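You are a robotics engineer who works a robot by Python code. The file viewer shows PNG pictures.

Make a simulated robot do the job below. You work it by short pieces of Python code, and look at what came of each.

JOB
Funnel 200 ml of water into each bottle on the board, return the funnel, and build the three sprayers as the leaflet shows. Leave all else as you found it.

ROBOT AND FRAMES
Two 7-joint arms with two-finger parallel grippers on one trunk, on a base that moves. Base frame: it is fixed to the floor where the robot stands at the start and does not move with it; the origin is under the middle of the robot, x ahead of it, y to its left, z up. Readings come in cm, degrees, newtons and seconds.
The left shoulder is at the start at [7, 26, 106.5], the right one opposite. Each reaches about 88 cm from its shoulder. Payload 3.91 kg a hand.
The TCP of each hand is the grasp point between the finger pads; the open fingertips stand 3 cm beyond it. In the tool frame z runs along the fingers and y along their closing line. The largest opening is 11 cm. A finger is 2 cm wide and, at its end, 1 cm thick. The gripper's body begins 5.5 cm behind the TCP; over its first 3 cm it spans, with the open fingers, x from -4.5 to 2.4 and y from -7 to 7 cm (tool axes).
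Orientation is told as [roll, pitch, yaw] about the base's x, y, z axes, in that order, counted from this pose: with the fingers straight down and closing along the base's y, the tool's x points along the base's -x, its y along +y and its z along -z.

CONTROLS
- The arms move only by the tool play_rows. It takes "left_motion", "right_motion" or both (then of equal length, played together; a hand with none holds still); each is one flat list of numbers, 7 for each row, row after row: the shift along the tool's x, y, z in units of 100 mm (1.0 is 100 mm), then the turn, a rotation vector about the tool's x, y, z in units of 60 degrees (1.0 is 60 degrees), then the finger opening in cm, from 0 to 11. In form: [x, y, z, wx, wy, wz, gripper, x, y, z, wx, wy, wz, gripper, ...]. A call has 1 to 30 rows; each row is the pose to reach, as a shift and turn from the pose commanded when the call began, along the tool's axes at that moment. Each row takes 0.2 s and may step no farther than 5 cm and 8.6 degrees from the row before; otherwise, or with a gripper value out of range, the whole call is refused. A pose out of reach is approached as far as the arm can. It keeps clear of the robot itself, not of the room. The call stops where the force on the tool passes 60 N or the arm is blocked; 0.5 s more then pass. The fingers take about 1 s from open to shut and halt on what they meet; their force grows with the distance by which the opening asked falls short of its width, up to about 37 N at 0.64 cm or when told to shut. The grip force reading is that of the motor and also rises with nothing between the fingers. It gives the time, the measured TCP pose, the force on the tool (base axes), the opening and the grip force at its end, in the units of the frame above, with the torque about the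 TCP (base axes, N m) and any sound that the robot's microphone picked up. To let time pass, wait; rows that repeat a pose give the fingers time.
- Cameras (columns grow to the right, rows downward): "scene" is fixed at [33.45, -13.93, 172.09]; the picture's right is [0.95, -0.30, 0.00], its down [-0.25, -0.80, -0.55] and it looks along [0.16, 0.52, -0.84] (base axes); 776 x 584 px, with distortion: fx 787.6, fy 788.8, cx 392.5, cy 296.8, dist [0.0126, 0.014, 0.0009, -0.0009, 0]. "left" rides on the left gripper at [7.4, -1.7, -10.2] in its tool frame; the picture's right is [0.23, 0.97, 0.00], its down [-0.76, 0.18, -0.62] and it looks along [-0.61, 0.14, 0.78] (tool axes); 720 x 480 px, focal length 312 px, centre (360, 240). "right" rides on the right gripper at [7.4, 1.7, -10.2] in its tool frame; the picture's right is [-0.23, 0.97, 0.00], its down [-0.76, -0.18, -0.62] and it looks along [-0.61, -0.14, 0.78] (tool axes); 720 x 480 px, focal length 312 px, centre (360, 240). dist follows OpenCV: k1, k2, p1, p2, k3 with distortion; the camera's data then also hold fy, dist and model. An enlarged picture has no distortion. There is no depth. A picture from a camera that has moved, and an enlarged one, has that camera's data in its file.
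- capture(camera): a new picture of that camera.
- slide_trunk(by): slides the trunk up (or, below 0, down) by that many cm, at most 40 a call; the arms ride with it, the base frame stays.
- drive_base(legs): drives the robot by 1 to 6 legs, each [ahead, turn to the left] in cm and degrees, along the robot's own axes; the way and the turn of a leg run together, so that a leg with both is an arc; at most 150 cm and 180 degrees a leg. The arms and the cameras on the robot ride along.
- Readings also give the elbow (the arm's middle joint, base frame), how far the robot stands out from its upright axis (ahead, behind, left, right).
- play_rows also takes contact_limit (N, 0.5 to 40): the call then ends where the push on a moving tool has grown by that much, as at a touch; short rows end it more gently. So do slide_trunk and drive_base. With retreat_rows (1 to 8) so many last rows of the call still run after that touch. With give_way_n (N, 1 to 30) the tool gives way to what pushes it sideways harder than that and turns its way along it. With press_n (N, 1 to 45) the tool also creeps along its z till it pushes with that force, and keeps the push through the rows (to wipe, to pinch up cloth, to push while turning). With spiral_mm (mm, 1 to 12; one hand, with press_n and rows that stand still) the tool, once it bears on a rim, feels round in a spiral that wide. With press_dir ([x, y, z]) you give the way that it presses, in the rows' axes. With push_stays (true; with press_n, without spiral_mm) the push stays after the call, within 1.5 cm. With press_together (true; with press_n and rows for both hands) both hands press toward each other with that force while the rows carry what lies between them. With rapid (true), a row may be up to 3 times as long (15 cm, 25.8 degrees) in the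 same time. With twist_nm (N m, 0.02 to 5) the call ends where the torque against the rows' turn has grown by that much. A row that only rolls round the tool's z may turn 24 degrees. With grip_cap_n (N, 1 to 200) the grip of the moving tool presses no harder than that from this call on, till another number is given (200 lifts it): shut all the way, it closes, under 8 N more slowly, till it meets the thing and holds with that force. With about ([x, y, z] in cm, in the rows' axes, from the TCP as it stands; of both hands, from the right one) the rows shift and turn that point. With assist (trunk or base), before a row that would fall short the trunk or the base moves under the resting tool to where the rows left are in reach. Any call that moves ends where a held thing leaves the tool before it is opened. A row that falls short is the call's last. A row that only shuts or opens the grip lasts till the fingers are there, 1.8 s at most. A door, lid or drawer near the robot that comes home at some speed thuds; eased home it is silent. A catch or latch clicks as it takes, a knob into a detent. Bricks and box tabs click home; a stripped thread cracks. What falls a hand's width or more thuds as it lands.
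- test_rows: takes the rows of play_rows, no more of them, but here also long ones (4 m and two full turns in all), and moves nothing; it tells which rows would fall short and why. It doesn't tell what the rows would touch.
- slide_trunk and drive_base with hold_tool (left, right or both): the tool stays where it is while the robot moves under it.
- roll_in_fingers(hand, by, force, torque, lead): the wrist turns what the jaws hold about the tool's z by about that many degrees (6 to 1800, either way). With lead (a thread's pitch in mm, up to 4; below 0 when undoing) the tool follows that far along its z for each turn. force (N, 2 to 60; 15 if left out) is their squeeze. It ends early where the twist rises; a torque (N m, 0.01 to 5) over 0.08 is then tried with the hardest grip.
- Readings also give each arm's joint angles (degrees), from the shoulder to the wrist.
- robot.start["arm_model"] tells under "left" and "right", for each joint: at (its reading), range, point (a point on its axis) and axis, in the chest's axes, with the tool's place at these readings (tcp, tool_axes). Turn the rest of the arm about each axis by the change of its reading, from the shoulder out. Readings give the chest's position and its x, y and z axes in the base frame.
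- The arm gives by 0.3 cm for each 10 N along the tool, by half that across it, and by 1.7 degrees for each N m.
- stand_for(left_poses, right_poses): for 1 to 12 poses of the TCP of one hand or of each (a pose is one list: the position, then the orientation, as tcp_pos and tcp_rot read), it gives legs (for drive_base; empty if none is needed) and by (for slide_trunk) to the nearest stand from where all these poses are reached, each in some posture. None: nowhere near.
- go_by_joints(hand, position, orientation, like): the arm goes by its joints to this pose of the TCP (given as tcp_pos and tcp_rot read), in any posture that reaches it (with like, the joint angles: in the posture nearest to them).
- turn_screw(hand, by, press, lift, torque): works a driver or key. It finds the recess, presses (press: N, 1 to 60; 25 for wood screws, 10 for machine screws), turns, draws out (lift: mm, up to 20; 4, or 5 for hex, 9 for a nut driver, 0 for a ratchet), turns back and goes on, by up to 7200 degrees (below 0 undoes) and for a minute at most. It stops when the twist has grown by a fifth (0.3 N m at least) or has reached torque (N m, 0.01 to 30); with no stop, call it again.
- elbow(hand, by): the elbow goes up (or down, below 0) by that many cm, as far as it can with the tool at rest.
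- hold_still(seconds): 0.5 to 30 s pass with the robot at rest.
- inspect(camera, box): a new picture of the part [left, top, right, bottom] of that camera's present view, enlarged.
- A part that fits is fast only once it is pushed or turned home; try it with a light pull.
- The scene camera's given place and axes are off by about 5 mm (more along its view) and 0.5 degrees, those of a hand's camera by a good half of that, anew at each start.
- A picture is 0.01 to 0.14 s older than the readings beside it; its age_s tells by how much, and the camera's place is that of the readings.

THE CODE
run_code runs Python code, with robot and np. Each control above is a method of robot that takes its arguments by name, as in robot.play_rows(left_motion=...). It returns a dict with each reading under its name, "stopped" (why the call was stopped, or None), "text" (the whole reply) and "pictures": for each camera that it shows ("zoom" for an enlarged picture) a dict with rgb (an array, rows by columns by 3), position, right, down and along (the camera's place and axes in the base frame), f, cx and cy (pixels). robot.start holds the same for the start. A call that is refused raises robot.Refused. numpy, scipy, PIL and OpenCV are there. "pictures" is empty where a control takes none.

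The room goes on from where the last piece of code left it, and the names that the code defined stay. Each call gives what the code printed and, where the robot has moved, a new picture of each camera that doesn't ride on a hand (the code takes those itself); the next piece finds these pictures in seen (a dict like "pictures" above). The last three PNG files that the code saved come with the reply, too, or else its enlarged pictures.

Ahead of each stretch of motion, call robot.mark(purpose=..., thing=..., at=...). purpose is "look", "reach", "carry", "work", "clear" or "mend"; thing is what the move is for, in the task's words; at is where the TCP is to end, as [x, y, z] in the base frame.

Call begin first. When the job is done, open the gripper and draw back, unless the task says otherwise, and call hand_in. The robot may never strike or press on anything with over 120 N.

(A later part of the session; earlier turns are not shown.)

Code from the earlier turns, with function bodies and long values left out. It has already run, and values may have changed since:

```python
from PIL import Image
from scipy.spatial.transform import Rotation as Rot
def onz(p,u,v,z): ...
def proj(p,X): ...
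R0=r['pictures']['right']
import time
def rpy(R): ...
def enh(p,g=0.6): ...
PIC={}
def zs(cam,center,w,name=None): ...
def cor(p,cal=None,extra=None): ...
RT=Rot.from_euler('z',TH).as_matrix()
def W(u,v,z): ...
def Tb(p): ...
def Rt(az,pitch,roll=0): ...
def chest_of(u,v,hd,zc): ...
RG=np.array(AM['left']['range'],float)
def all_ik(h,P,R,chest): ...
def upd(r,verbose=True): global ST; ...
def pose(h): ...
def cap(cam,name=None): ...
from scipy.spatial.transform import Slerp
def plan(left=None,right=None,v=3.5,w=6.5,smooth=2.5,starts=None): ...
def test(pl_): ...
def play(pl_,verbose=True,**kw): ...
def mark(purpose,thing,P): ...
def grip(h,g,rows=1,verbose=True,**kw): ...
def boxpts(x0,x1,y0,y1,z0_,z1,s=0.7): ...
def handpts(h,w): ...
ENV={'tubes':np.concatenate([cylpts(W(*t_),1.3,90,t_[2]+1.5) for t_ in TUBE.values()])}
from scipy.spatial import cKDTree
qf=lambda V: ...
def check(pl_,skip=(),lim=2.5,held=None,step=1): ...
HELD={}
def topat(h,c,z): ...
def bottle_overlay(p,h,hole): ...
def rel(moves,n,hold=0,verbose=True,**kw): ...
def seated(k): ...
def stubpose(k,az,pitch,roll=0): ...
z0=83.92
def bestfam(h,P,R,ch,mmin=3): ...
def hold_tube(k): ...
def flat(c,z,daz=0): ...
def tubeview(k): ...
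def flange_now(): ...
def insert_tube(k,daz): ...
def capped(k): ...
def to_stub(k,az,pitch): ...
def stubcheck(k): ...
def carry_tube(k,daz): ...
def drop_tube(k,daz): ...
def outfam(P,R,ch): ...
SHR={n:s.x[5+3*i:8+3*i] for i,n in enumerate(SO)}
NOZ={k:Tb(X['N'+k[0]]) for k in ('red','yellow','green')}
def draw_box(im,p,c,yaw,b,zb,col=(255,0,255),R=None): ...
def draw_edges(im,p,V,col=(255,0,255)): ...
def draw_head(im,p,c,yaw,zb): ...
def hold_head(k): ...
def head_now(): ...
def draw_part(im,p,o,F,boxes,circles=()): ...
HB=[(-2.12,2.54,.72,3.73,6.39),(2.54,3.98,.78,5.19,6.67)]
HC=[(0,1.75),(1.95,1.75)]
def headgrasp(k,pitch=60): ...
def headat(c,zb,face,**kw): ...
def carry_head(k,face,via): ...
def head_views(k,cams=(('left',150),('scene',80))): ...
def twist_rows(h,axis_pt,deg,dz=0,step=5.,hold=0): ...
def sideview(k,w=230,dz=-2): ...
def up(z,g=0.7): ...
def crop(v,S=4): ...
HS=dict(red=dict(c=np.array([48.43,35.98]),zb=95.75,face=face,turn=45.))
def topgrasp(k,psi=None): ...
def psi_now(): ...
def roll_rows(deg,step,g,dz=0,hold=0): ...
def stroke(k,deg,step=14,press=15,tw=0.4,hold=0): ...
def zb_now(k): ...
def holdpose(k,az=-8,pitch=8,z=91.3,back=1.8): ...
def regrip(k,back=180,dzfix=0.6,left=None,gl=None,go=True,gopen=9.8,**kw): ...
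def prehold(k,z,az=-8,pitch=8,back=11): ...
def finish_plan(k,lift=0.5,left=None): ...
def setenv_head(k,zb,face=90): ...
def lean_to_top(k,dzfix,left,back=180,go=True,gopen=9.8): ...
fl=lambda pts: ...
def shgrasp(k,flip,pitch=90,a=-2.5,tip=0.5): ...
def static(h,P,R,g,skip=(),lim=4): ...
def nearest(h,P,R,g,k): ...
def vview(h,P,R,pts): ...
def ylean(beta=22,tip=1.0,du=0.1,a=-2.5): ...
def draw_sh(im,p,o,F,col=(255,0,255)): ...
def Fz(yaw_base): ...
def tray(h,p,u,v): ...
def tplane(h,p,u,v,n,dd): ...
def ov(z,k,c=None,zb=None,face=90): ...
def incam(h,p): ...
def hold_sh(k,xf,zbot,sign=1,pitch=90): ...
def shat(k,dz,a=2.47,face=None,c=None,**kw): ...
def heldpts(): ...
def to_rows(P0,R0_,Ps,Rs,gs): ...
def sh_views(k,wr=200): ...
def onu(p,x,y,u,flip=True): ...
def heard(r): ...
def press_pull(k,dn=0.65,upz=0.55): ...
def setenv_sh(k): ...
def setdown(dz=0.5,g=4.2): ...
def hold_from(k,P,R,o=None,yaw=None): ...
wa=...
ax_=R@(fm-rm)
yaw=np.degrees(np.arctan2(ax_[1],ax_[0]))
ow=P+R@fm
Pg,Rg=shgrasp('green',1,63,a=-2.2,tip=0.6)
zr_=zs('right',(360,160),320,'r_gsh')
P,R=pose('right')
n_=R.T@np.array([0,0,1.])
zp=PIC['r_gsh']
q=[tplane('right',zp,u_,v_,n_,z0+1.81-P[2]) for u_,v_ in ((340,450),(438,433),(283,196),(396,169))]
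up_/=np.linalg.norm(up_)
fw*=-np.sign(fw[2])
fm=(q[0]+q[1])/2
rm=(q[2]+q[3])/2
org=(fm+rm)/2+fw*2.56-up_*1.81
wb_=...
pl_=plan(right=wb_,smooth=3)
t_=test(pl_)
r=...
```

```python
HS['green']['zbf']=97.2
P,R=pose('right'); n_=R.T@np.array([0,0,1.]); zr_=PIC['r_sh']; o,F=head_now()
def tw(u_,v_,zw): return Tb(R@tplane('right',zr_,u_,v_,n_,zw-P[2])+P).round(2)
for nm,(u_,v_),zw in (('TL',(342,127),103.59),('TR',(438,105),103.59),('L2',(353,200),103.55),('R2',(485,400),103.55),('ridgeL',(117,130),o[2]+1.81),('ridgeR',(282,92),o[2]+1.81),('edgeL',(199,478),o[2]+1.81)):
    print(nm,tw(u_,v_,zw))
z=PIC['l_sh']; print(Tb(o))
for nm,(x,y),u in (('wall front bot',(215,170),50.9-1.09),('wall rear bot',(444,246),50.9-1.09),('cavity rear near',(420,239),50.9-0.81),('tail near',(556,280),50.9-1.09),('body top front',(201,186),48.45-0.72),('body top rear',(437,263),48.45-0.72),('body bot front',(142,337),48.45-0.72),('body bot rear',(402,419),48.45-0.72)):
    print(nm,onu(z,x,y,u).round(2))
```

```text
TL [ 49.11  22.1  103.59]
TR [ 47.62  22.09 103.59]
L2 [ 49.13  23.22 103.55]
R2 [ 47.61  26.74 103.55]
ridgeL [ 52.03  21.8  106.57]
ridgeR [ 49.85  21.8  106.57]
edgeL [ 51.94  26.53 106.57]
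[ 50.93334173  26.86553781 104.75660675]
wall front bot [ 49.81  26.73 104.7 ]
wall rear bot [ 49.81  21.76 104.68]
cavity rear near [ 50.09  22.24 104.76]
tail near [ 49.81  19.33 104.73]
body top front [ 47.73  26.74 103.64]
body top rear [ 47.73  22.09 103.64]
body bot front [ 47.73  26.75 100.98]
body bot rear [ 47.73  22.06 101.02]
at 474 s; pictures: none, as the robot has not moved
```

```python
R=pose('right')[1]; rows=[]
for f,dz in [(0.4,0),(0.8,0.05),(1,0.25),(1,0.5)]+[(1,0.5+0.3*i) for i in range(1,10)]:
    rows+=[*map(float,R.T@W(-2.57*f,-0.07*f,-dz)/10),0,0,0,0]
r=upd(robot.play_rows(right_motion=rows,contact_limit=8))
o,F=head_now(); print('above seat',round(Tb(o)[2]-HS['green']['zbf']-5.03,2))
c=cap('left'); z=zs('left',proj(cor(c),W(48.4,23.7,103.3)),160,'l_sh'); Image.fromarray(up(z,0.6)).save('z2.png')
Image.fromarray(enh(zs('right',(360,190),300),0.7)).save('z1.png')
```

```text
t 479.9 stopped: stopped in row 13 (right hand): the force on the tool changed by as much as was asked; the commanded pose now lies on the row's line, as far along as the tool got
  left uvz [ 33.9   24.85 103.98] z [ 0.976 -0.2    0.087] x [ 0.086 -0.016 -0.996] w 8.56 gf 0.1 F [-0.2, -0.3, 0.7] T [0.02, 0.0, 0.02] q [0.7, 11.2, -78.1, 129.8, 52.8, -15.6, -20.9]
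  right uvz [ 48.43  25.52 105.56] z [ 0.004 -0.457 -0.889] x [ 0.002 -0.889  0.457] w 2.09 gf 37.2 F [-0.7, -0.6, 0.1] T [0.0, -0.01, 0.04] q [114.0, -17.4, -132.9, 80.3, -74.0, 39.2, 100.1]
   right joints allow a turn about the tool's z of: [70.0, -60.0] / heard: snap / stopped in row 13 (right hand): the force on the tool changed by as much as was asked; the commanded pose now lies on the row's line, as far along as the tool got
above seat -0.03
at 481 s; pictures: scene, z2.png, z1.png
```

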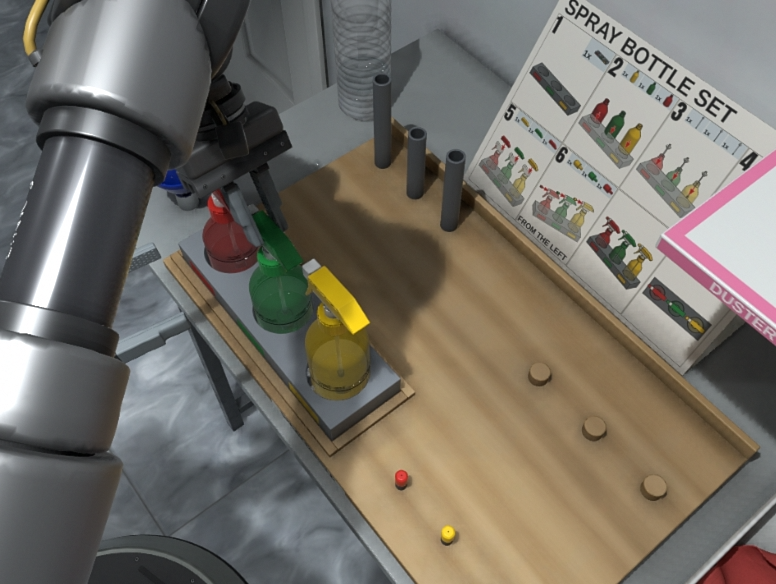

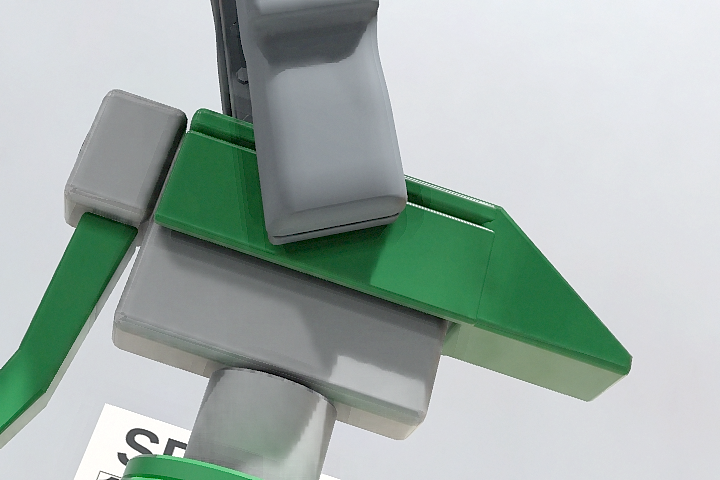

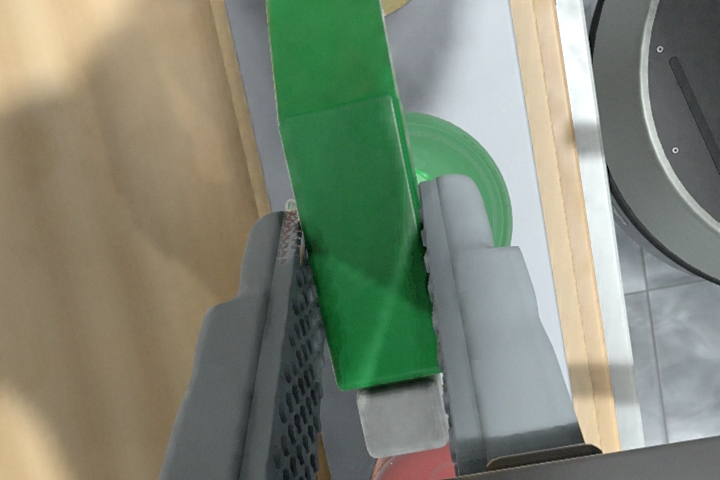

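```python
r=press_pull('green',dn=0.6)
c=cap('left'); z=zs('left',proj(cor(c),W(48.4,23.7,103.6)),160,'l_sh'); Image.fromarray(up(z,0.6)).save('z2.png')
HS['green']['c']=np.array([48.40,24.25]); setenv_head('green',97.2); setenv_sh('green'); setenv_head('yellow',HS['yellow']['zbf']); setenv_head('red',95.29)
print(NOZ); print(RG)
for k,(cx,cy) in (('red',(401,482)),('yellow',(448,537))):
    PIC['s_n'+k]=zs('scene',(cx,cy),60)
Image.fromarray(np.hstack([enh(PIC['s_nred'],0.7)[100:500,200:580],enh(PIC['s_nyellow'],0.7)[100:500,200:580]])).save('z1.png')
if 'r1n' in PIC: Image.fromarray(enh(PIC['r1n'],0.7)).save('z3.png')
```

```text
press dz -0.01 [-1.9, -1.3, 15.0] [] None
pull dz 0.49 [0.1, 0.6, -3.0] [-0.65, 0.33, -2.15] [] None
{'red': array([46.47576793, -1.62764309, 86.76096728]), 'yellow': array([46.46291859, -9.66381849, 86.76578912]), 'green': array([ 46.44206049, -17.65200549,  86.75824953])}
[[ -66.  170.]
 [ -23.  147.]
 [-147.  147.]
 [   2.  144.]
 [ -84.   84.]
 [-115.  115.]
 [-172.  172.]]
at 483 s; pictures: scene, z2.png, z1.png, z3.png
```

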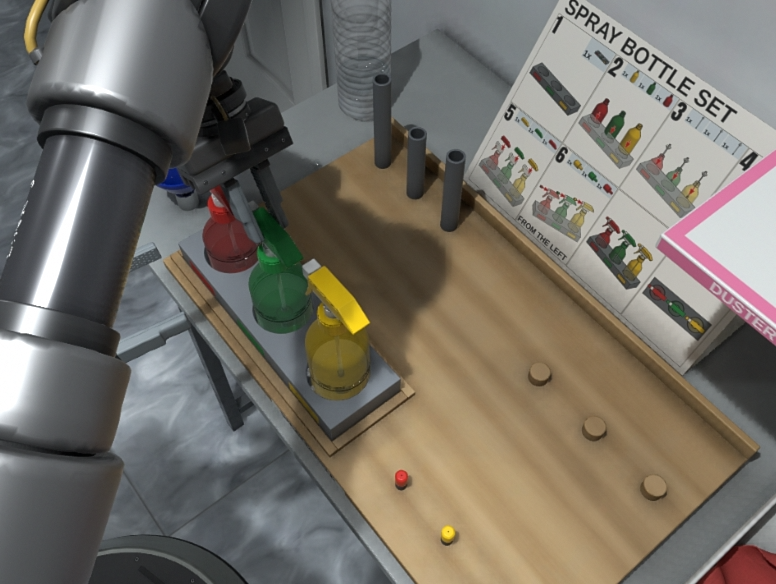

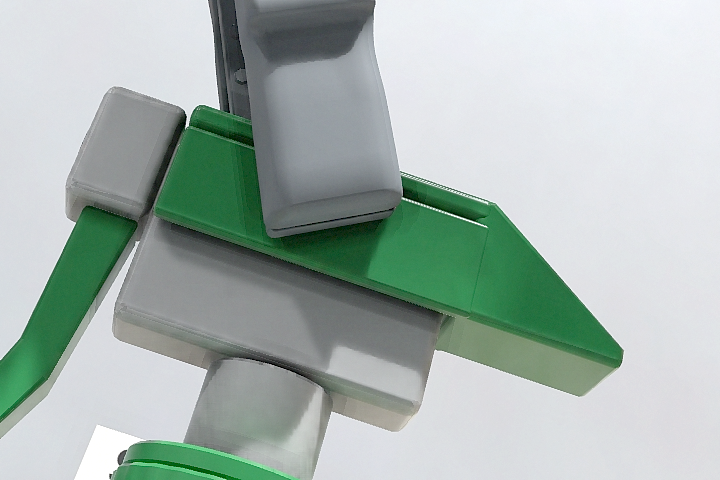

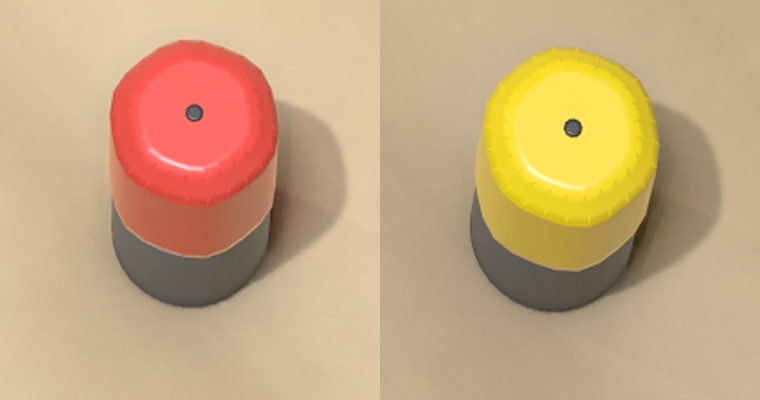

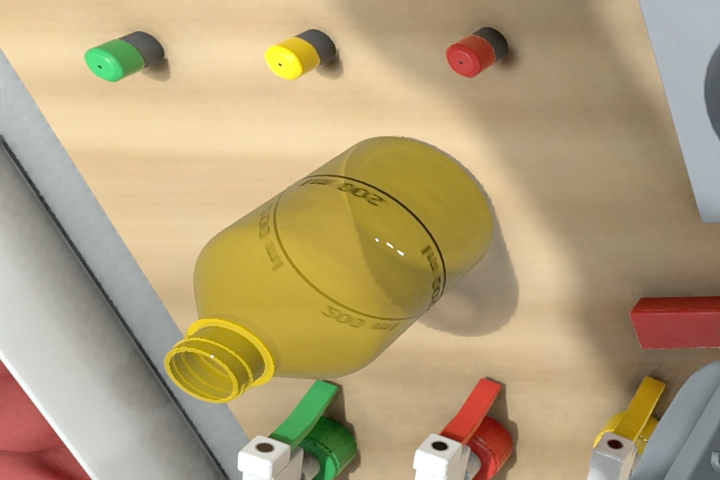

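```python
ZG=86.5; BK=2.15
def nozpick(k,az,p):
    R=Rt(az,p,180); return W(NOZ[k][0],NOZ[k][1],ZG)-BK*R[:,2],R
def nozins(k,p,gap=0.0,dz=0):
    R=Rt(-90,90-p,0); G=W(HS[k]['c'][0],HS[k]['c'][1]+3.95+(ZG-85.16)+gap,HS[k]['zbf']+5.85+dz); return G-BK*R[:,2],R
def seq(k,az,p,first):
    Pp,Rp=nozpick(k,az,p); Pi,Ri=nozins(k,p,gap=1.7); Pe,_=nozins(k,p)
    sl=Slerp([0,1],Rot.from_matrix([Rp,Ri]))
    a=first+[dict(P=Pp-4*Rp[:,2]+[0,0,2],R=Rp),dict(P=Pp,R=Rp)]
    b=[dict(P=Pp+[0,0,3],R=Rp),dict(P=W(52,-3,106),R=sl(0.4).as_matrix()),dict(P=W(52,12,113),R=sl(0.8).as_matrix()),dict(P=Pi+[0,0,5],R=Ri),dict(P=Pi,R=Ri),dict(P=Pe,R=Ri)]
    return a,b
P,R=pose('right')
for p in (20,28):
  for az in (0,30,60,90):
    for k in ('green',):
        first=[dict(P=P+[0,0,5],R=R),dict(P=W(52,10,114),R=Rt(-30,85,180)),dict(P=W(50,-8,103),R=Rt(az*0.7,(p+80)/2,180))]
        a,b=seq(k,az,p,first); pl_=plan(right=a+b,v=8,w=14,smooth=1); print(p,az,k,end=' '); test(pl_)
```

```text
20 0 green 23 rows: right hand would fall short: row 9, 10, 11, 12, 13, 14, 15, 16 (row 9: joint 3, 4 at its end (1 is at the shoulder); short by 6.3 cm and 13.0 degrees; another posture of the arm reaches the last pose; with assist the robot looks for a place from which the rows are in reach)
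20 30 green 24 rows: right hand would fall short: row 10, 11, 12, 13 (row 10: joint 3, 4 at its end (1 is at the shoulder); short by 4.4 cm and 13.0 degrees; another posture of the arm reaches the last pose; with assist the robot looks for a place from which the rows are in reach)
20 60 green 25 rows: every row is in reach
20 90 green 26 rows: every row is in reach
28 0 green 23 rows: right hand would fall short: row 9, 10, 11, 12, 13, 14, 15, 22, 23 (row 9: joint 3, 4 at its end (1 is at the shoulder); short by 5.8 cm and 11.0 degrees; no clear posture reaches the last pose from here; it does with the base 30.0 cm ahead and 0.0 to the left and the trunk moved by -15.0; it does with the tool turned by [7.0, 13.0, -5.0] degrees about the base axes; with assist the robot looks for a place from which the rows are in reach)
28 30 green 24 rows: right hand would fall short: row 23, 24 (row 23: the arm would meet the robot's body; short by 3.8 cm and 4.0 degrees; no clear posture reaches the last pose from here; it does with the base 30.0 cm ahead and 0.0 to the left and the trunk moved by -15.0; it does with the tool turned by [7.0, 13.0, -5.0] degrees about the base axes; with assist the robot looks for a place from which the rows are in reach)
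28 60 green 25 rows: right hand would fall short: row 24, 25 (row 24: the arm would meet the robot's body; short by 3.7 cm and 4.0 degrees; no clear posture reaches the last pose from here; it does with the base 30.0 cm ahead and 0.0 to the left and the trunk moved by -15.0; it does with the tool turned by [7.0, 13.0, -5.0] degrees about the base axes; with assist the robot looks for a place from which the rows are in reach)
28 90 green 26 rows: right hand would fall short: row 25, 26 (row 25: joint 2, 5 at its end (1 is at the shoulder); short by 2.7 cm and 2.0 degrees; no clear posture reaches the last pose from here; it does with the base 30.0 cm ahead and 0.0 to the left and the trunk moved by -15.0; it does with the tool turned by [7.0, 13.0, -5.0] degrees about the base axes; with assist the robot looks for a place from which the rows are in reach)
at 486 s; pictures: scene
```

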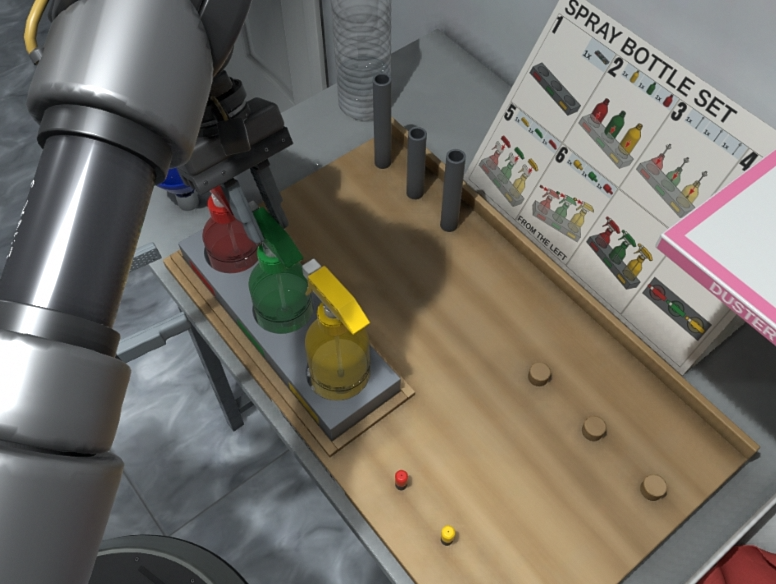

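```python
names=[n for n,p in PIC.items() if p['cam']=='right' and abs(p['f']-312)<5]; print(names)
def vis(p,pt):
    q=cor(p); d=pt-q['position']; 
    return d@q['along']>0 and all(0<a<b for a,b in zip(proj(q,pt),(720,480)))
good=[n for n in names if vis(PIC[n],W(48,-33,88))]; print(good)
ims=[enh(PIC[n],0.6) for n in good[:4]]
while len(ims)<4: ims.append(np.zeros_like(ims[0]))
Image.fromarray(np.vstack([np.hstack(ims[:2]),np.hstack(ims[2:])])).save('z1.png')
for n in good[:4]: print(n,Tb(PIC[n]['position']).round(1))
c=cap('left'); Image.fromarray(up(c,0.5)).save('z2.png')
```

```text
['R1', 'R2', 'R3', 'R5', 'R6', 'R7', 'R8', 'R10', 'r_preyh']
['R6', 'R10']
R6 [ 55.4 -10.5 123.8]
R10 [ 53.7  17.8 117.1]
at 489 s; pictures: z1.png, z2.png
```

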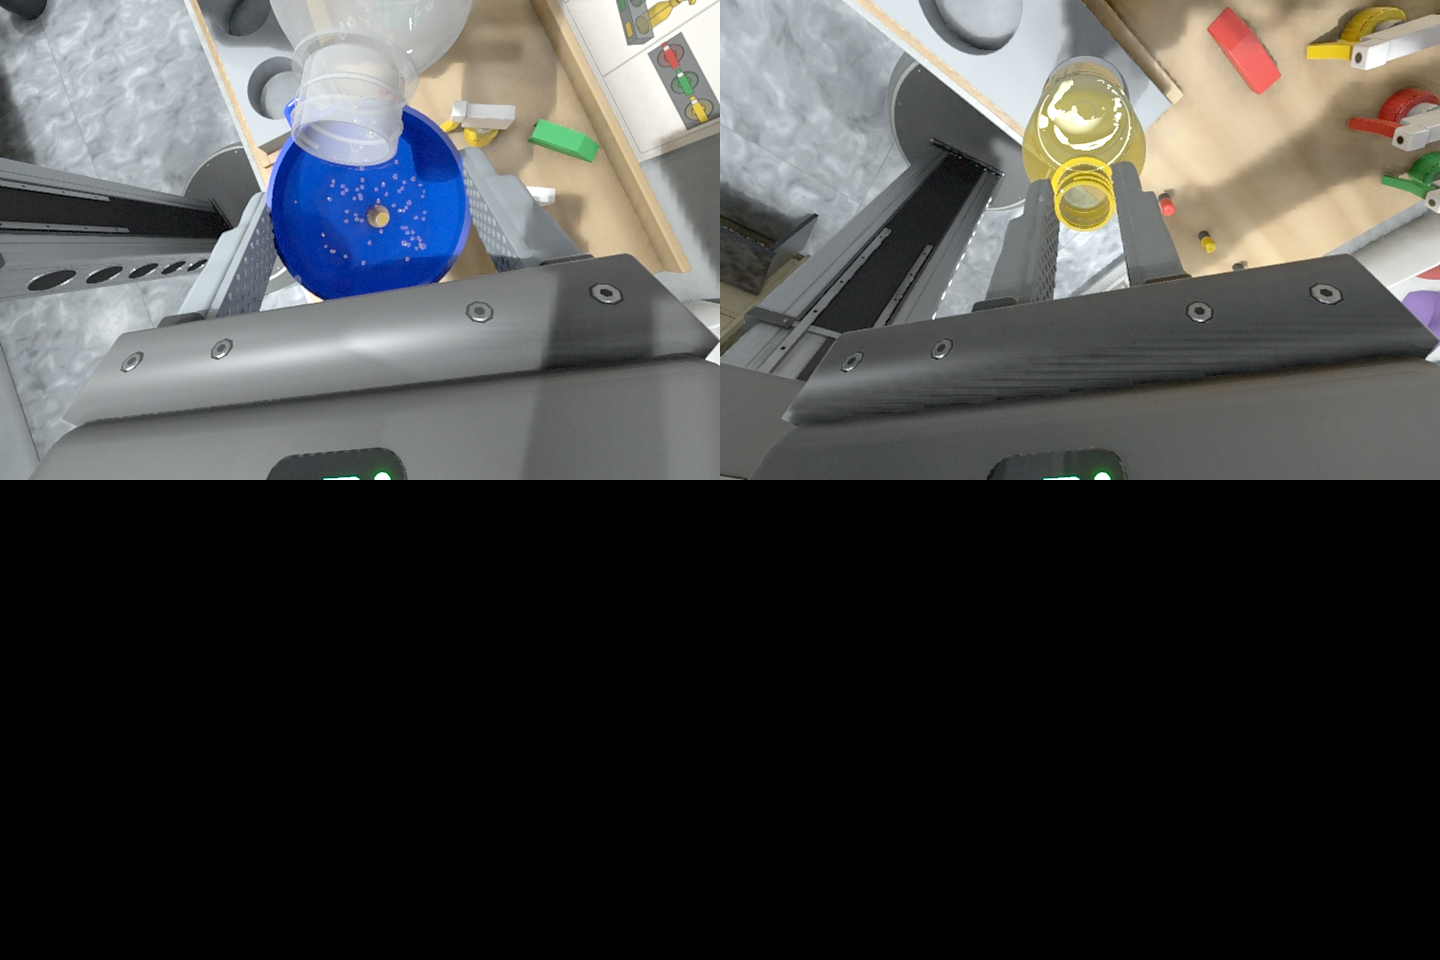

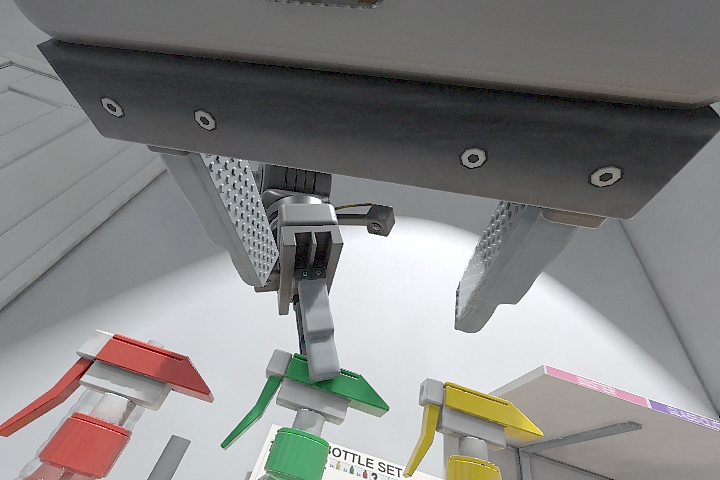

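```python
print(type(R0), Tb(R0['position']) if isinstance(R0,dict) else None)
ims=[enh(p,0.6) for p in (robot.start['pictures']['right'],PIC['R1'],PIC['R2'],robot.start['pictures']['left'])]
Image.fromarray(np.vstack([np.hstack(ims[:2]),np.hstack(ims[2:])])).save('z1.png')
ims=[enh(PIC[n],0.6) for n in ('R3','R5','R7','R8')]
Image.fromarray(np.vstack([np.hstack(ims[:2]),np.hstack(ims[2:])])).save('z2.png')
Image.fromarray(enh(zs('scene',(690,520),180,'s_tub'),0.7)).save('z3.png')
```

```text
<class 'dict'> [ 24.33410806  -4.29839331 122.34      ]
at 492 s; pictures: z1.png, z2.png, z3.png
```

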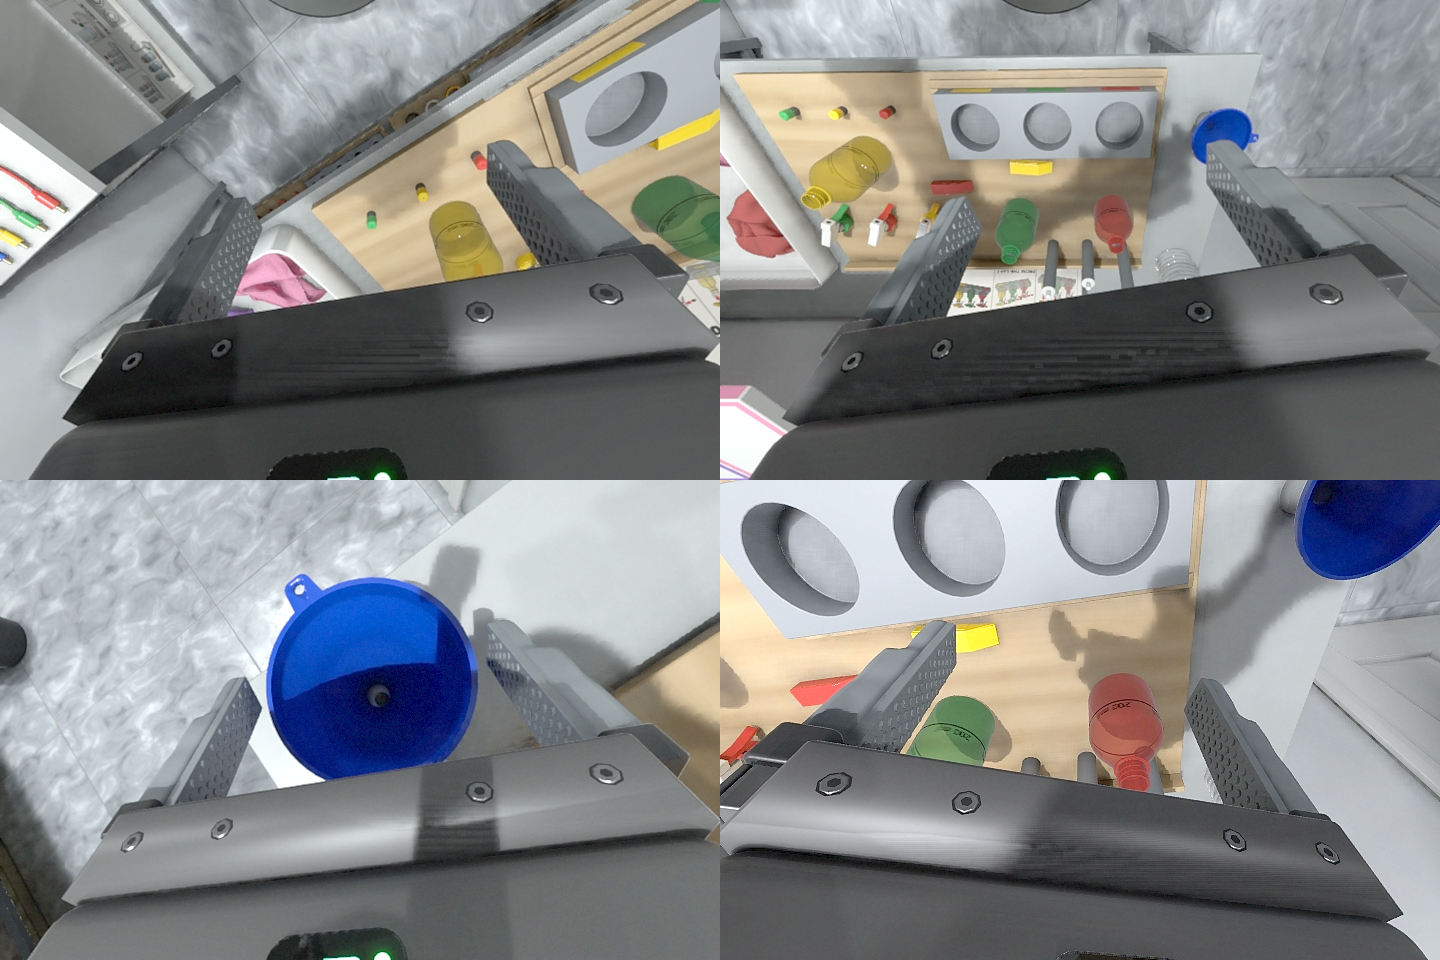

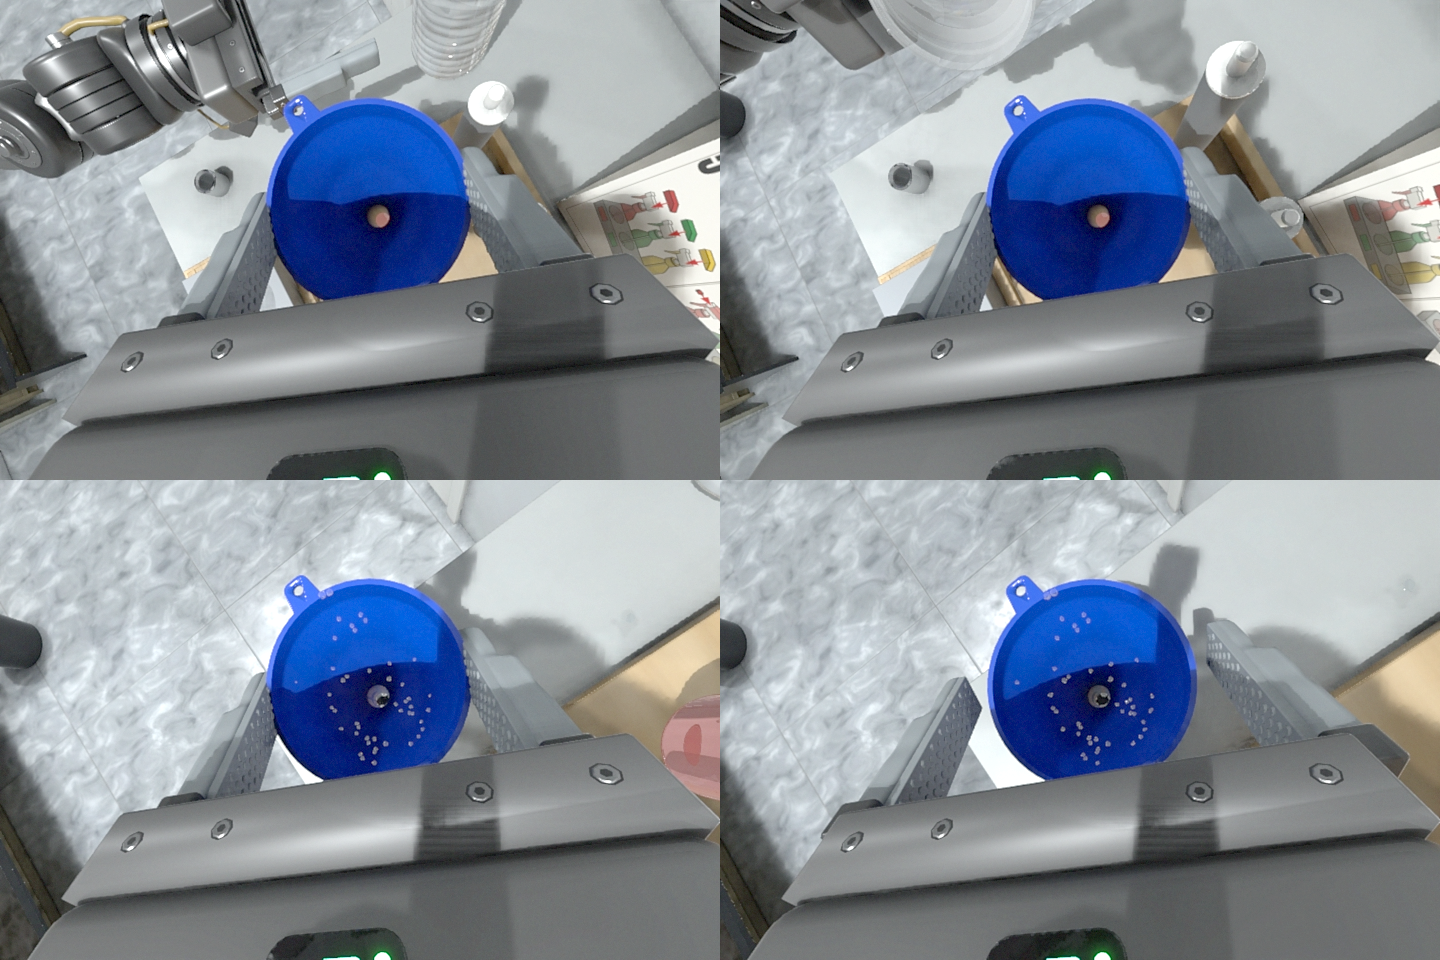

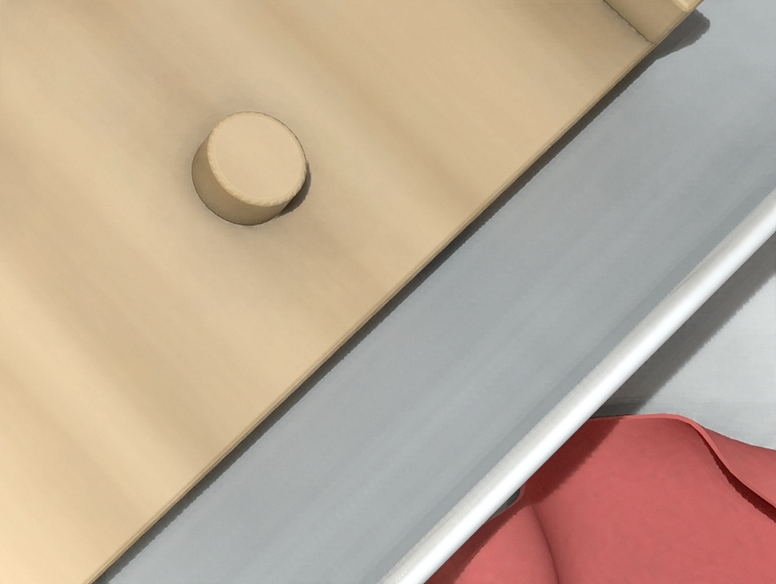

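```python
# tub rim: line through scene picture and R1 / R0
def plane_of(p,a,b):
    q=cor(p); d=[q['along']+q['right']*(x-q['cx'])/q['f']+q['down']*(y-q['cy'])/q['f'] for x,y in (a,b)]; n=np.cross(*d); return q['position'],d,n/np.linalg.norm(n)
o1,d1,n1=plane_of(PIC['s_tub'],(400,584),(776,210))
o2,d2,n2=plane_of(PIC['R1'],(2,120),(105,275))
for d in d2: print(Tb(o2+d*((o1-o2)@n1)/(d@n1)).round(1))
for zq in (88,92,96): print(zq,[Tb(onz(cor(R0),x,y,zq)).round(1) for x,y in ((278,226),(357,290),(250,250),(62,378),(100,190),(0,105),(0,282))])
```

```text
[ 47.3 -29.5  85.4]
[ 81.7 -29.4  86.9]
88 [array([ 38.7, -27.7,  88. ]), array([ 55. , -26.1,  88. ]), array([ 39.5, -34. ,  88. ]), array([ 42.1, -94.4,  88. ]), array([ 22.2, -42. ,  88. ]), array([ 11. , -40.7,  88. ]), array([ 22.1, -71.1,  88. ])]
92 [array([ 37., -25.,  92.]), array([ 51.5, -23.6,  92. ]), array([ 37.7, -30.5,  92. ]), array([ 40.1, -83.8,  92. ]), array([ 22.5, -37.7,  92. ]), array([ 12.6, -36.5,  92. ]), array([ 22.4, -63.3,  92. ])]
96 [array([ 35.3, -22.3,  96. ]), array([ 47.9, -21. ,  96. ]), array([ 36. , -27.1,  96. ]), array([ 38. , -73.3,  96. ]), array([ 22.7, -33.3,  96. ]), array([ 14.2, -32.2,  96. ]), array([ 22.7, -55.5,  96. ])]
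at 492 s; pictures: none, as the robot has not moved
```

```python
ENV['tray']=np.concatenate([boxpts(40,82,-60,-29,83,86.5,1.5),boxpts(43,80,-58,-32,86,91,1.5)])@RT.T
print((ENV['tray']@RT).min(0),(ENV['tray']@RT).max(0))
def mfam(h,P,R,ch):
    Q,m,pts=all_ik(h,P,R,ch)
    if Q is None: return -99
    s=-1 if h=='right' else 1
    ok=[i for i in range(len(Q)) if (s*np.cross(pts[i,4]-pts[i,1],pts[i,3]-pts[i,1])[2]>0 or pts[i,3,2]>pts[i,1,2]) and Q[i,2]<-30]
    return int(round(max(m[i] for i in ok))) if ok else -98
t0=time.time()
for hd,zc in ((16.6,129),(16.6,136),(26,129),(26,136),(36,129),(36,136)):
    ch=chest_of(-1.0,17.3,hd,zc); s='hd %d zc %d: '%(hd,zc)
    for p in (22,30):
        s+='\n   p%d ins '%p+' '.join('%s %d'%(k[0],mfam('right',*nozins(k,p,1.7),ch)) for k in ('yellow','green','red'))
        for az in (30,45,60): s+=' | az%d '%az+' '.join('%d'%mfam('right',*nozpick(k,az,p),ch) for k in ('yellow','green','red'))
    s+='\n   hold '+' '.join('%s %d'%(k[0],mfam('left',*holdpose(k,az=a,z=z_),ch)) for k,a,z_ in (('yellow',-15,93.5),('green',-12,92),('red',-8,90.6)))
    print(s)
print(time.time()-t0)
```

```text
[ 40. -60.  83.] [ 82. -29.  91.]
hd 16 zc 129: 
   p22 ins y 7 g 0 r -99 | az30 26 34 22 | az45 33 41 27 | az60 39 49 32
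   p30 ins y -3 g -99 r -99 | az30 22 30 18 | az45 27 36 22 | az60 34 44 28
   hold y 19 g 33 r 40
hd 16 zc 136: 
   p22 ins y 5 g -1 r -99 | az30 37 41 29 | az45 44 45 38 | az60 47 49 43
   p30 ins y -1 g -99 r -99 | az30 35 42 32 | az45 41 48 35 | az60 45 50 40
   hold y 18 g 32 r 42
hd 26 zc 129: 
   p22 ins y 3 g -1 r -99 | az30 23 -98 20 | az45 31 -3 25 | az60 36 26 31
   p30 ins y -1 g -3 r -99 | az30 21 -1 15 | az45 27 0 20 | az60 34 8 26
   hold y 13 g 28 r 40
hd 26 zc 136: 
   p22 ins y 4 g 3 r -99 | az30 31 26 29 | az45 37 29 36 | az60 41 37 41
   p30 ins y -2 g -1 r -99 | az30 34 28 29 | az45 38 34 34 | az60 44 39 39
   hold y 12 g 26 r 37
hd 36 zc 129: 
   p22 ins y 4 g 1 r -2 | az30 -98 -98 20 | az45 -98 -1 -98 | az60 -98 -1 16
   p30 ins y 6 g -3 r -99 | az30 -98 -98 15 | az45 -3 2 -98 | az60 -98 -3 13
   hold y 8 g 21 r 32
hd 36 zc 136: 
   p22 ins y 4 g 4 r 6 | az30 15 -98 26 | az45 15 -98 29 | az60 -98 -3 34
   p30 ins y -1 g -2 r -98 | az30 13 -98 28 | az45 -98 -3 31 | az60 13 1 37
   hold y 6 g 19 r 29
9.86940884590149
at 492 s; pictures: none, as the robot has not moved
```

```python
def nozpickL(k,az,p=45,roll=180,zg=86.55):
    R=Rt(az,p,roll); return W(NOZ[k][0],NOZ[k][1],zg)-2.3*R[:,2],R
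def nozinsL(k,p=45,gap=0.0,roll=0,dz=0,zg=86.55):
    R=Rt(-90,90-p,roll); G=W(HS[k]['c'][0],HS[k]['c'][1]+3.95+(zg-85.16)+gap,HS[k]['zbf']+5.85+dz); return G-2.3*R[:,2],R
def steady(k,pitch=55,roll=180):
    R=Rt(90,pitch,roll); return W(HS[k]['c'][0],HS[k]['c'][1]-0.3,HS[k]['zbf']+5.9)-2.3*R[:,2],R
def bestq(h,P,R,ch):
    Q,m,pts=all_ik(h,P,R,ch)
    if Q is None: return 'none'
    ok=[i for i in range(len(Q)) if Q[i,2]<-20]
    if not ok: return 'none'
    i=ok[0]; return '%d(J2 %d,J7 %d)'%(m[i],Q[i,1],Q[i,6])
for hd in (16.6,0,-10,-20,-30):
    ch=chest_of(-1.0,17.3,hd,129); print('hd',hd)
    for roll in (180,0):
        print('  pick roll',roll,' '.join('%s %s'%(k[0],bestq('left',*nozpickL(k,az,45,roll),ch)) for k,az in (('red',-38),('yellow',-55),('green',-60))),'| ins',' '.join('%s %s'%(k[0],bestq('left',*nozinsL(k,45,1.7,180-roll),ch)) for k in ('red','green','yellow')))
    print('  steady',' '.join('%s %s'%(k[0],bestq('right',*steady(k),ch)) for k in ('red','green','yellow')))
for k,az in (('red',-45),('red',-38),('red',-30),('yellow',-60),('yellow',-70),('green',-60),('green',-75)):
    for roll in (180,0): print(k,az,roll,static('left',*nozpickL(k,az,45,roll),3.0,skip=('noz_'+k,)))
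```

```text
hd 16.6
  pick roll 180 r 4(J2 -18,J7 -124) y none g none | ins r 38(J2 32,J7 46) g 41(J2 23,J7 63) y 33(J2 10,J7 68)
  pick roll 0 r 4(J2 -18,J7 59) y none g none | ins r 32(J2 32,J7 -127) g 39(J2 23,J7 -120) y 33(J2 10,J7 -112)
  steady r 37(J2 18,J7 -82) g 25(J2 37,J7 -85) y 17(J2 54,J7 -92)
hd 0
  pick roll 180 r 20(J2 -2,J7 -108) y 11(J2 -11,J7 -109) g -2(J2 -25,J7 -120) | ins r 39(J2 60,J7 50) g 33(J2 49,J7 63) y 34(J2 34,J7 75)
  pick roll 0 r 20(J2 -2,J7 67) y 11(J2 -11,J7 70) g -2(J2 -25,J7 59) | ins r 40(J2 60,J7 -128) g 33(J2 49,J7 -116) y 34(J2 33,J7 -104)
  steady r 20(J2 -2,J7 -97) g 37(J2 14,J7 -90) y 33(J2 31,J7 -98)
hd -10
  pick roll 180 r 29(J2 6,J7 -103) y 21(J2 -1,J7 -99) g 9(J2 -13,J7 -106) | ins r 32(J2 77,J7 48) g 24(J2 64,J7 65) y 24(J2 47,J7 79)
  pick roll 0 r 29(J2 6,J7 78) y 21(J2 -1,J7 78) g 9(J2 -13,J7 69) | ins r 32(J2 77,J7 -131) g 24(J2 62,J7 -115) y 24(J2 48,J7 -100)
  steady r 6(J2 -16,J7 -101) g 24(J2 1,J7 -102) y 37(J2 17,J7 -102)
hd -20
  pick roll 180 r 38(J2 15,J7 -73) y 32(J2 9,J7 -93) g 21(J2 -1,J7 -98) | ins r 26(J2 94,J7 48) g 16(J2 75,J7 65) y 14(J2 61,J7 82)
  pick roll 0 r 38(J2 15,J7 107) y 32(J2 9,J7 85) g 21(J2 -1,J7 81) | ins r 26(J2 94,J7 -131) g 16(J2 72,J7 -114) y 15(J2 56,J7 -98)
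  steady r none g 11(J2 -11,J7 -109) y 26(J2 3,J7 -110)
hd -30
  pick roll 180 r 31(J2 23,J7 -55) y 41(J2 19,J7 -71) g 33(J2 10,J7 -90) | ins r 23(J2 111,J7 43) g 11(J2 116,J7 63) y 7(J2 77,J7 82)
  pick roll 0 r 31(J2 23,J7 121) y 41(J2 19,J7 110) g 33(J2 10,J7 89) | ins r 24(J2 113,J7 -137) g 11(J2 112,J7 -116) y 7(J2 77,J7 -97)
  steady r none g -2(J2 -25,J7 -115) y 12(J2 -10,J7 -115)
red -45 180 {'yellow': 0.97, 'holder': 1.16, 'shroud_yellow': 3.7}
red -45 0 {'yellow': 0.97, 'holder': 2.64}
red -38 180 {'yellow': 1.95, 'holder': 1.17}
red -38 0 {'yellow': 1.95, 'holder': 2.66}
red -30 180 {'yellow': 2.86, 'holder': 1.41}
red -30 0 {'yellow': 2.85, 'holder': 2.64}
yellow -60 180 {'noz_red': 2.33}
yellow -60 0 {'noz_red': 3.05}
yellow -70 180 {'yellow': 2.73, 'noz_red': 2.16, 'head_yellow': 3.97, 'shroud_yellow': 3.63}
yellow -70 0 {'yellow': 2.73, 'holder': 2.67, 'noz_red': 3.44, 'head_yellow': 3.97, 'shroud_yellow': 3.63}
green -60 180 {'noz_yellow': 2.35}
green -60 0 {'noz_yellow': 3.01}
green -75 180 {'noz_yellow': 2.13}
green -75 0 {'noz_red': 3.0, 'noz_yellow': 3.57}
at 492 s; pictures: none, as the robot has not moved
```

```python
def pl6(PR_): return [float(x) for x in PR_[0]]+[float(x) for x in rpy(PR_[1])]
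LP=[pl6(nozpickL(k,az,45,0)) for k,az in (('red',-36),('yellow',-58),('green',-70))]+[pl6(nozinsL(k,45,1.7,180)) for k in ('red','green','yellow')]
RP=[pl6(steady(k,55)) for k in ('red','green','yellow')]
for a,b in ((LP,None),(LP,RP)):
    try:
        r_=robot.stand_for(left_poses=a,**({'right_poses':b} if b else {})); print(r_['text'])
    except Exception as e: print(e)
for k in ('red','green','yellow'):
    for pit in (50,58,65):
        Ps_,Rs_=steady(k,pit); Pi,Ri=nozinsL(k,45,0,180)
        hh_=cKDTree(handpts('right',2.1)@Rs_.T+Ps_).query(handpts('left',1.5)@Ri.T+Pi)[0].min()
        print(k,pit,'hand-hand',round(hh_,1),static('right',Ps_,Rs_,2.1,skip=(k,'head_'+k,'shroud_'+k)))
    for gap in (0,1.7):
        Pi,Ri=nozinsL(k,45,gap,180); print('   left',gap,static('left',Pi,Ri,1.5))
```

```text
legs: [[0.0, -71.6], [23.72, 0.0], [0.0, 71.6]]
by: 0.0
legs: [[0.0, -71.6], [23.72, 0.0], [0.0, 71.6]]
by: 0.0
red 50 hand-hand 3.2 {'head_green': 0.5, 'shroud_green': 0.55}
red 58 hand-hand 3.2 {'head_green': 1.65, 'shroud_green': 1.71}
red 65 hand-hand 1.8 {'head_green': 2.59, 'shroud_green': 2.81}
   left 0 {'head_red': 0.32, 'shroud_red': 1.6}
   left 1.7 {'head_red': 1.98, 'shroud_red': 3.3}
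green 50 hand-hand 3.2 {'head_yellow': 0.43, 'shroud_yellow': 0.18}
green 58 hand-hand 3.2 {'head_yellow': 1.56, 'shroud_yellow': 1.43}
green 65 hand-hand 1.8 {'head_yellow': 2.49, 'shroud_yellow': 2.52}
   left 0 {'head_red': 2.87, 'head_green': 0.32, 'shroud_red': 1.63, 'shroud_green': 1.6}
   left 1.7 {'head_red': 1.73, 'head_green': 1.98, 'shroud_red': 0.9, 'shroud_green': 3.3}
yellow 50 hand-hand 3.2 {}
yellow 58 hand-hand 3.2 {}
yellow 65 hand-hand 1.8 {}
   left 0 {'head_green': 2.68, 'head_yellow': 0.32, 'shroud_yellow': 1.6, 'shroud_green': 1.42}
   left 1.7 {'head_green': 1.66, 'head_yellow': 1.98, 'shroud_yellow': 3.3, 'shroud_green': 0.67}
at 494 s; pictures: scene
```

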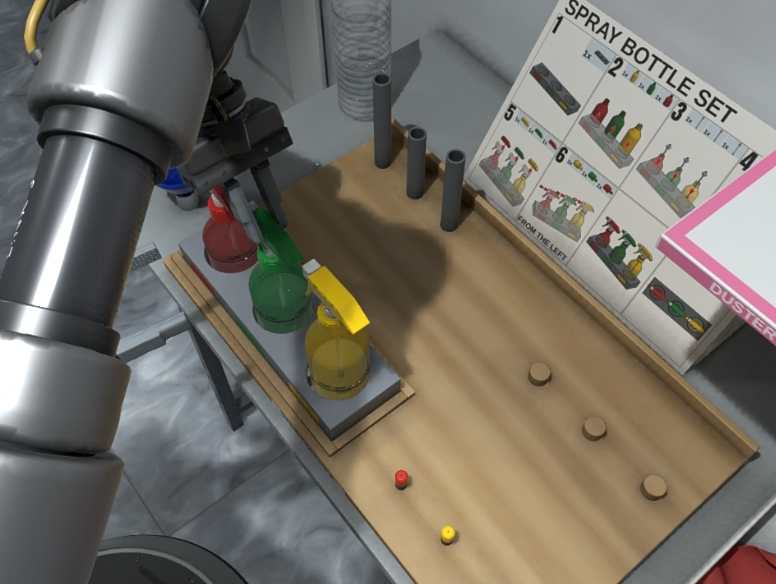

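```python
def steady(k,pitch=60,roll=180):
    R=Rt(90,pitch,roll); return W(HS[k]['c'][0],HS[k]['c'][1]-0.1,HS[k]['zbf']+6.1)-2.3*R[:,2],R
mark('clear','green shroud',pose('right')[0]+[0,0,4])
r=setdown(0.52)
P,R=pose('right'); Ps_,Rs_=steady('red')
wps=[dict(P=P-3.6*R[:,2]+[0,0,0.8],R=R,v=2.0),dict(P=W(48.5,28,111),R=Rt(-60,80,180),w=8),dict(P=W(48.5,30,111.3),R=Rt(20,82,180),w=8),dict(P=Ps_+W(0,-1.2,5.0),R=Rt(80,66,180),w=8),dict(P=Ps_+W(0,-0.6,3.2),R=Rs_,w=7)]
pl_=plan(right=wps,smooth=3); res=check(pl_,lim=5); t_=test(pl_)
```

```text
[0.3, -0.1, -0.2] [ 48.41  25.54 105.63] []
clear {'rh-green': (3.0, 0), 'rh-head_green': (1.6, 1), 'rh-shroud_green': (1.3, 1), 'rh-shroud_red': (1.9, 28), 'rh-head_red': (2.4, 28)}
   right margin [42.  5.  9. 37.  9. 73. 72.] end q [ 119.    4. -138.  105.  -12.    5.  -62.] elbow [ 46.   4. 146.]
29 rows: every row is in reach
at 498 s; pictures: scene
```

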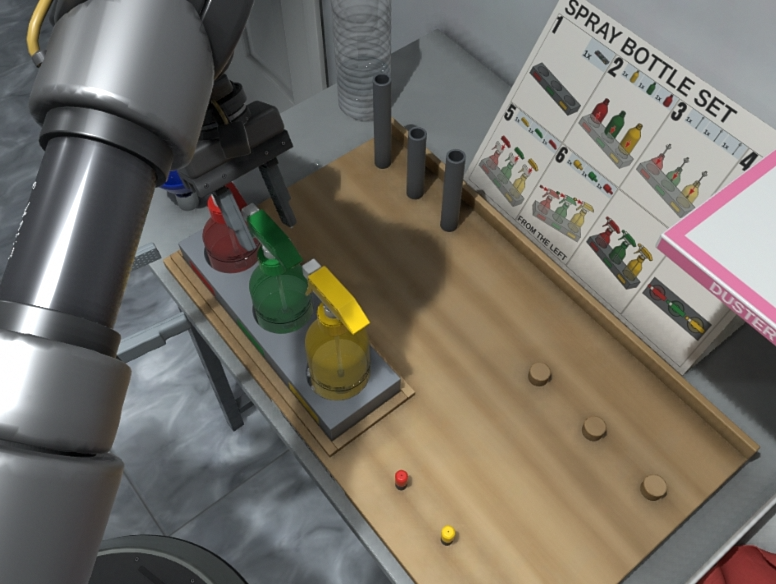

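```python
mark('reach','red sprayer',Ps_)
r=play(pl_)
c=cap('left','l_park2'); ims=[]
for k in ('red','green','yellow'):
    ho=W(*HS[k]['c'],HS[k]['zbf']); z=zs('left',proj(cor(c),ho+W(0,3.0,5.8)),90,'l_nose_'+k); im=enh(z,0.7).copy(); draw_part(im,z,ho,Fz(111.1),HB,[]); ims.append(im[::-1,::-1])
Image.fromarray(np.vstack(ims)).save('z1.png')
c=cap('right','r_st0'); Image.fromarray(c['rgb']).save('z2.png')
for hd in (0,-5,-8):
    ch=chest_of(-1.0,17.3,hd,129); print(hd,bestq('right',*pose('right'),ch),bestq('right',Ps_,Rs_,ch),[bestq('left',*nozpickL(k,az,45,0),ch) for k,az in (('red',-36),('yellow',-60),('green',-70))])
```

```text
t 504.1 stopped: None
  left uvz [ 33.83  24.92 104.07] z [ 0.975 -0.204  0.087] x [ 0.086 -0.016 -0.996] w 8.56 gf 0.2 F [-0.2, -0.1, 0.4] T [0.01, -0.01, 0.01] q [0.7, 11.3, -78.1, 129.7, 52.8, -15.5, -20.8]
  right uvz [ 48.5   34.08 106.53] z [-0.     0.495 -0.869] x [-0.     0.869  0.495] w 4.21 gf 0.1 F [0.1, -0.2, 0.0] T [0.0, -0.01, 0.01] q [112.4, 10.2, -124.8, 104.9, -27.2, 3.1, -67.0]
   right joints allow a turn about the tool's z of: [250.0, -110.0]
  err right [-0.02 -0.12 -0.05] [-0.3  0.   0. ]
0 17(J2 -5,J7 -92) 16(J2 -6,J7 -94) ['19(J2 -3,J7 73)', '11(J2 -11,J7 69)', '-2(J2 -25,J7 57)']
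-5 10(J2 -12,J7 -96) 9(J2 -13,J7 -97) ['24(J2 1,J7 71)', '17(J2 -5,J7 77)', '4(J2 -18,J7 64)']
-8 6(J2 -16,J7 -97) 5(J2 -17,J7 -100) ['27(J2 4,J7 70)', '20(J2 -2,J7 78)', '8(J2 -14,J7 66)']
at 506 s; pictures: scene, z1.png, z2.png
```

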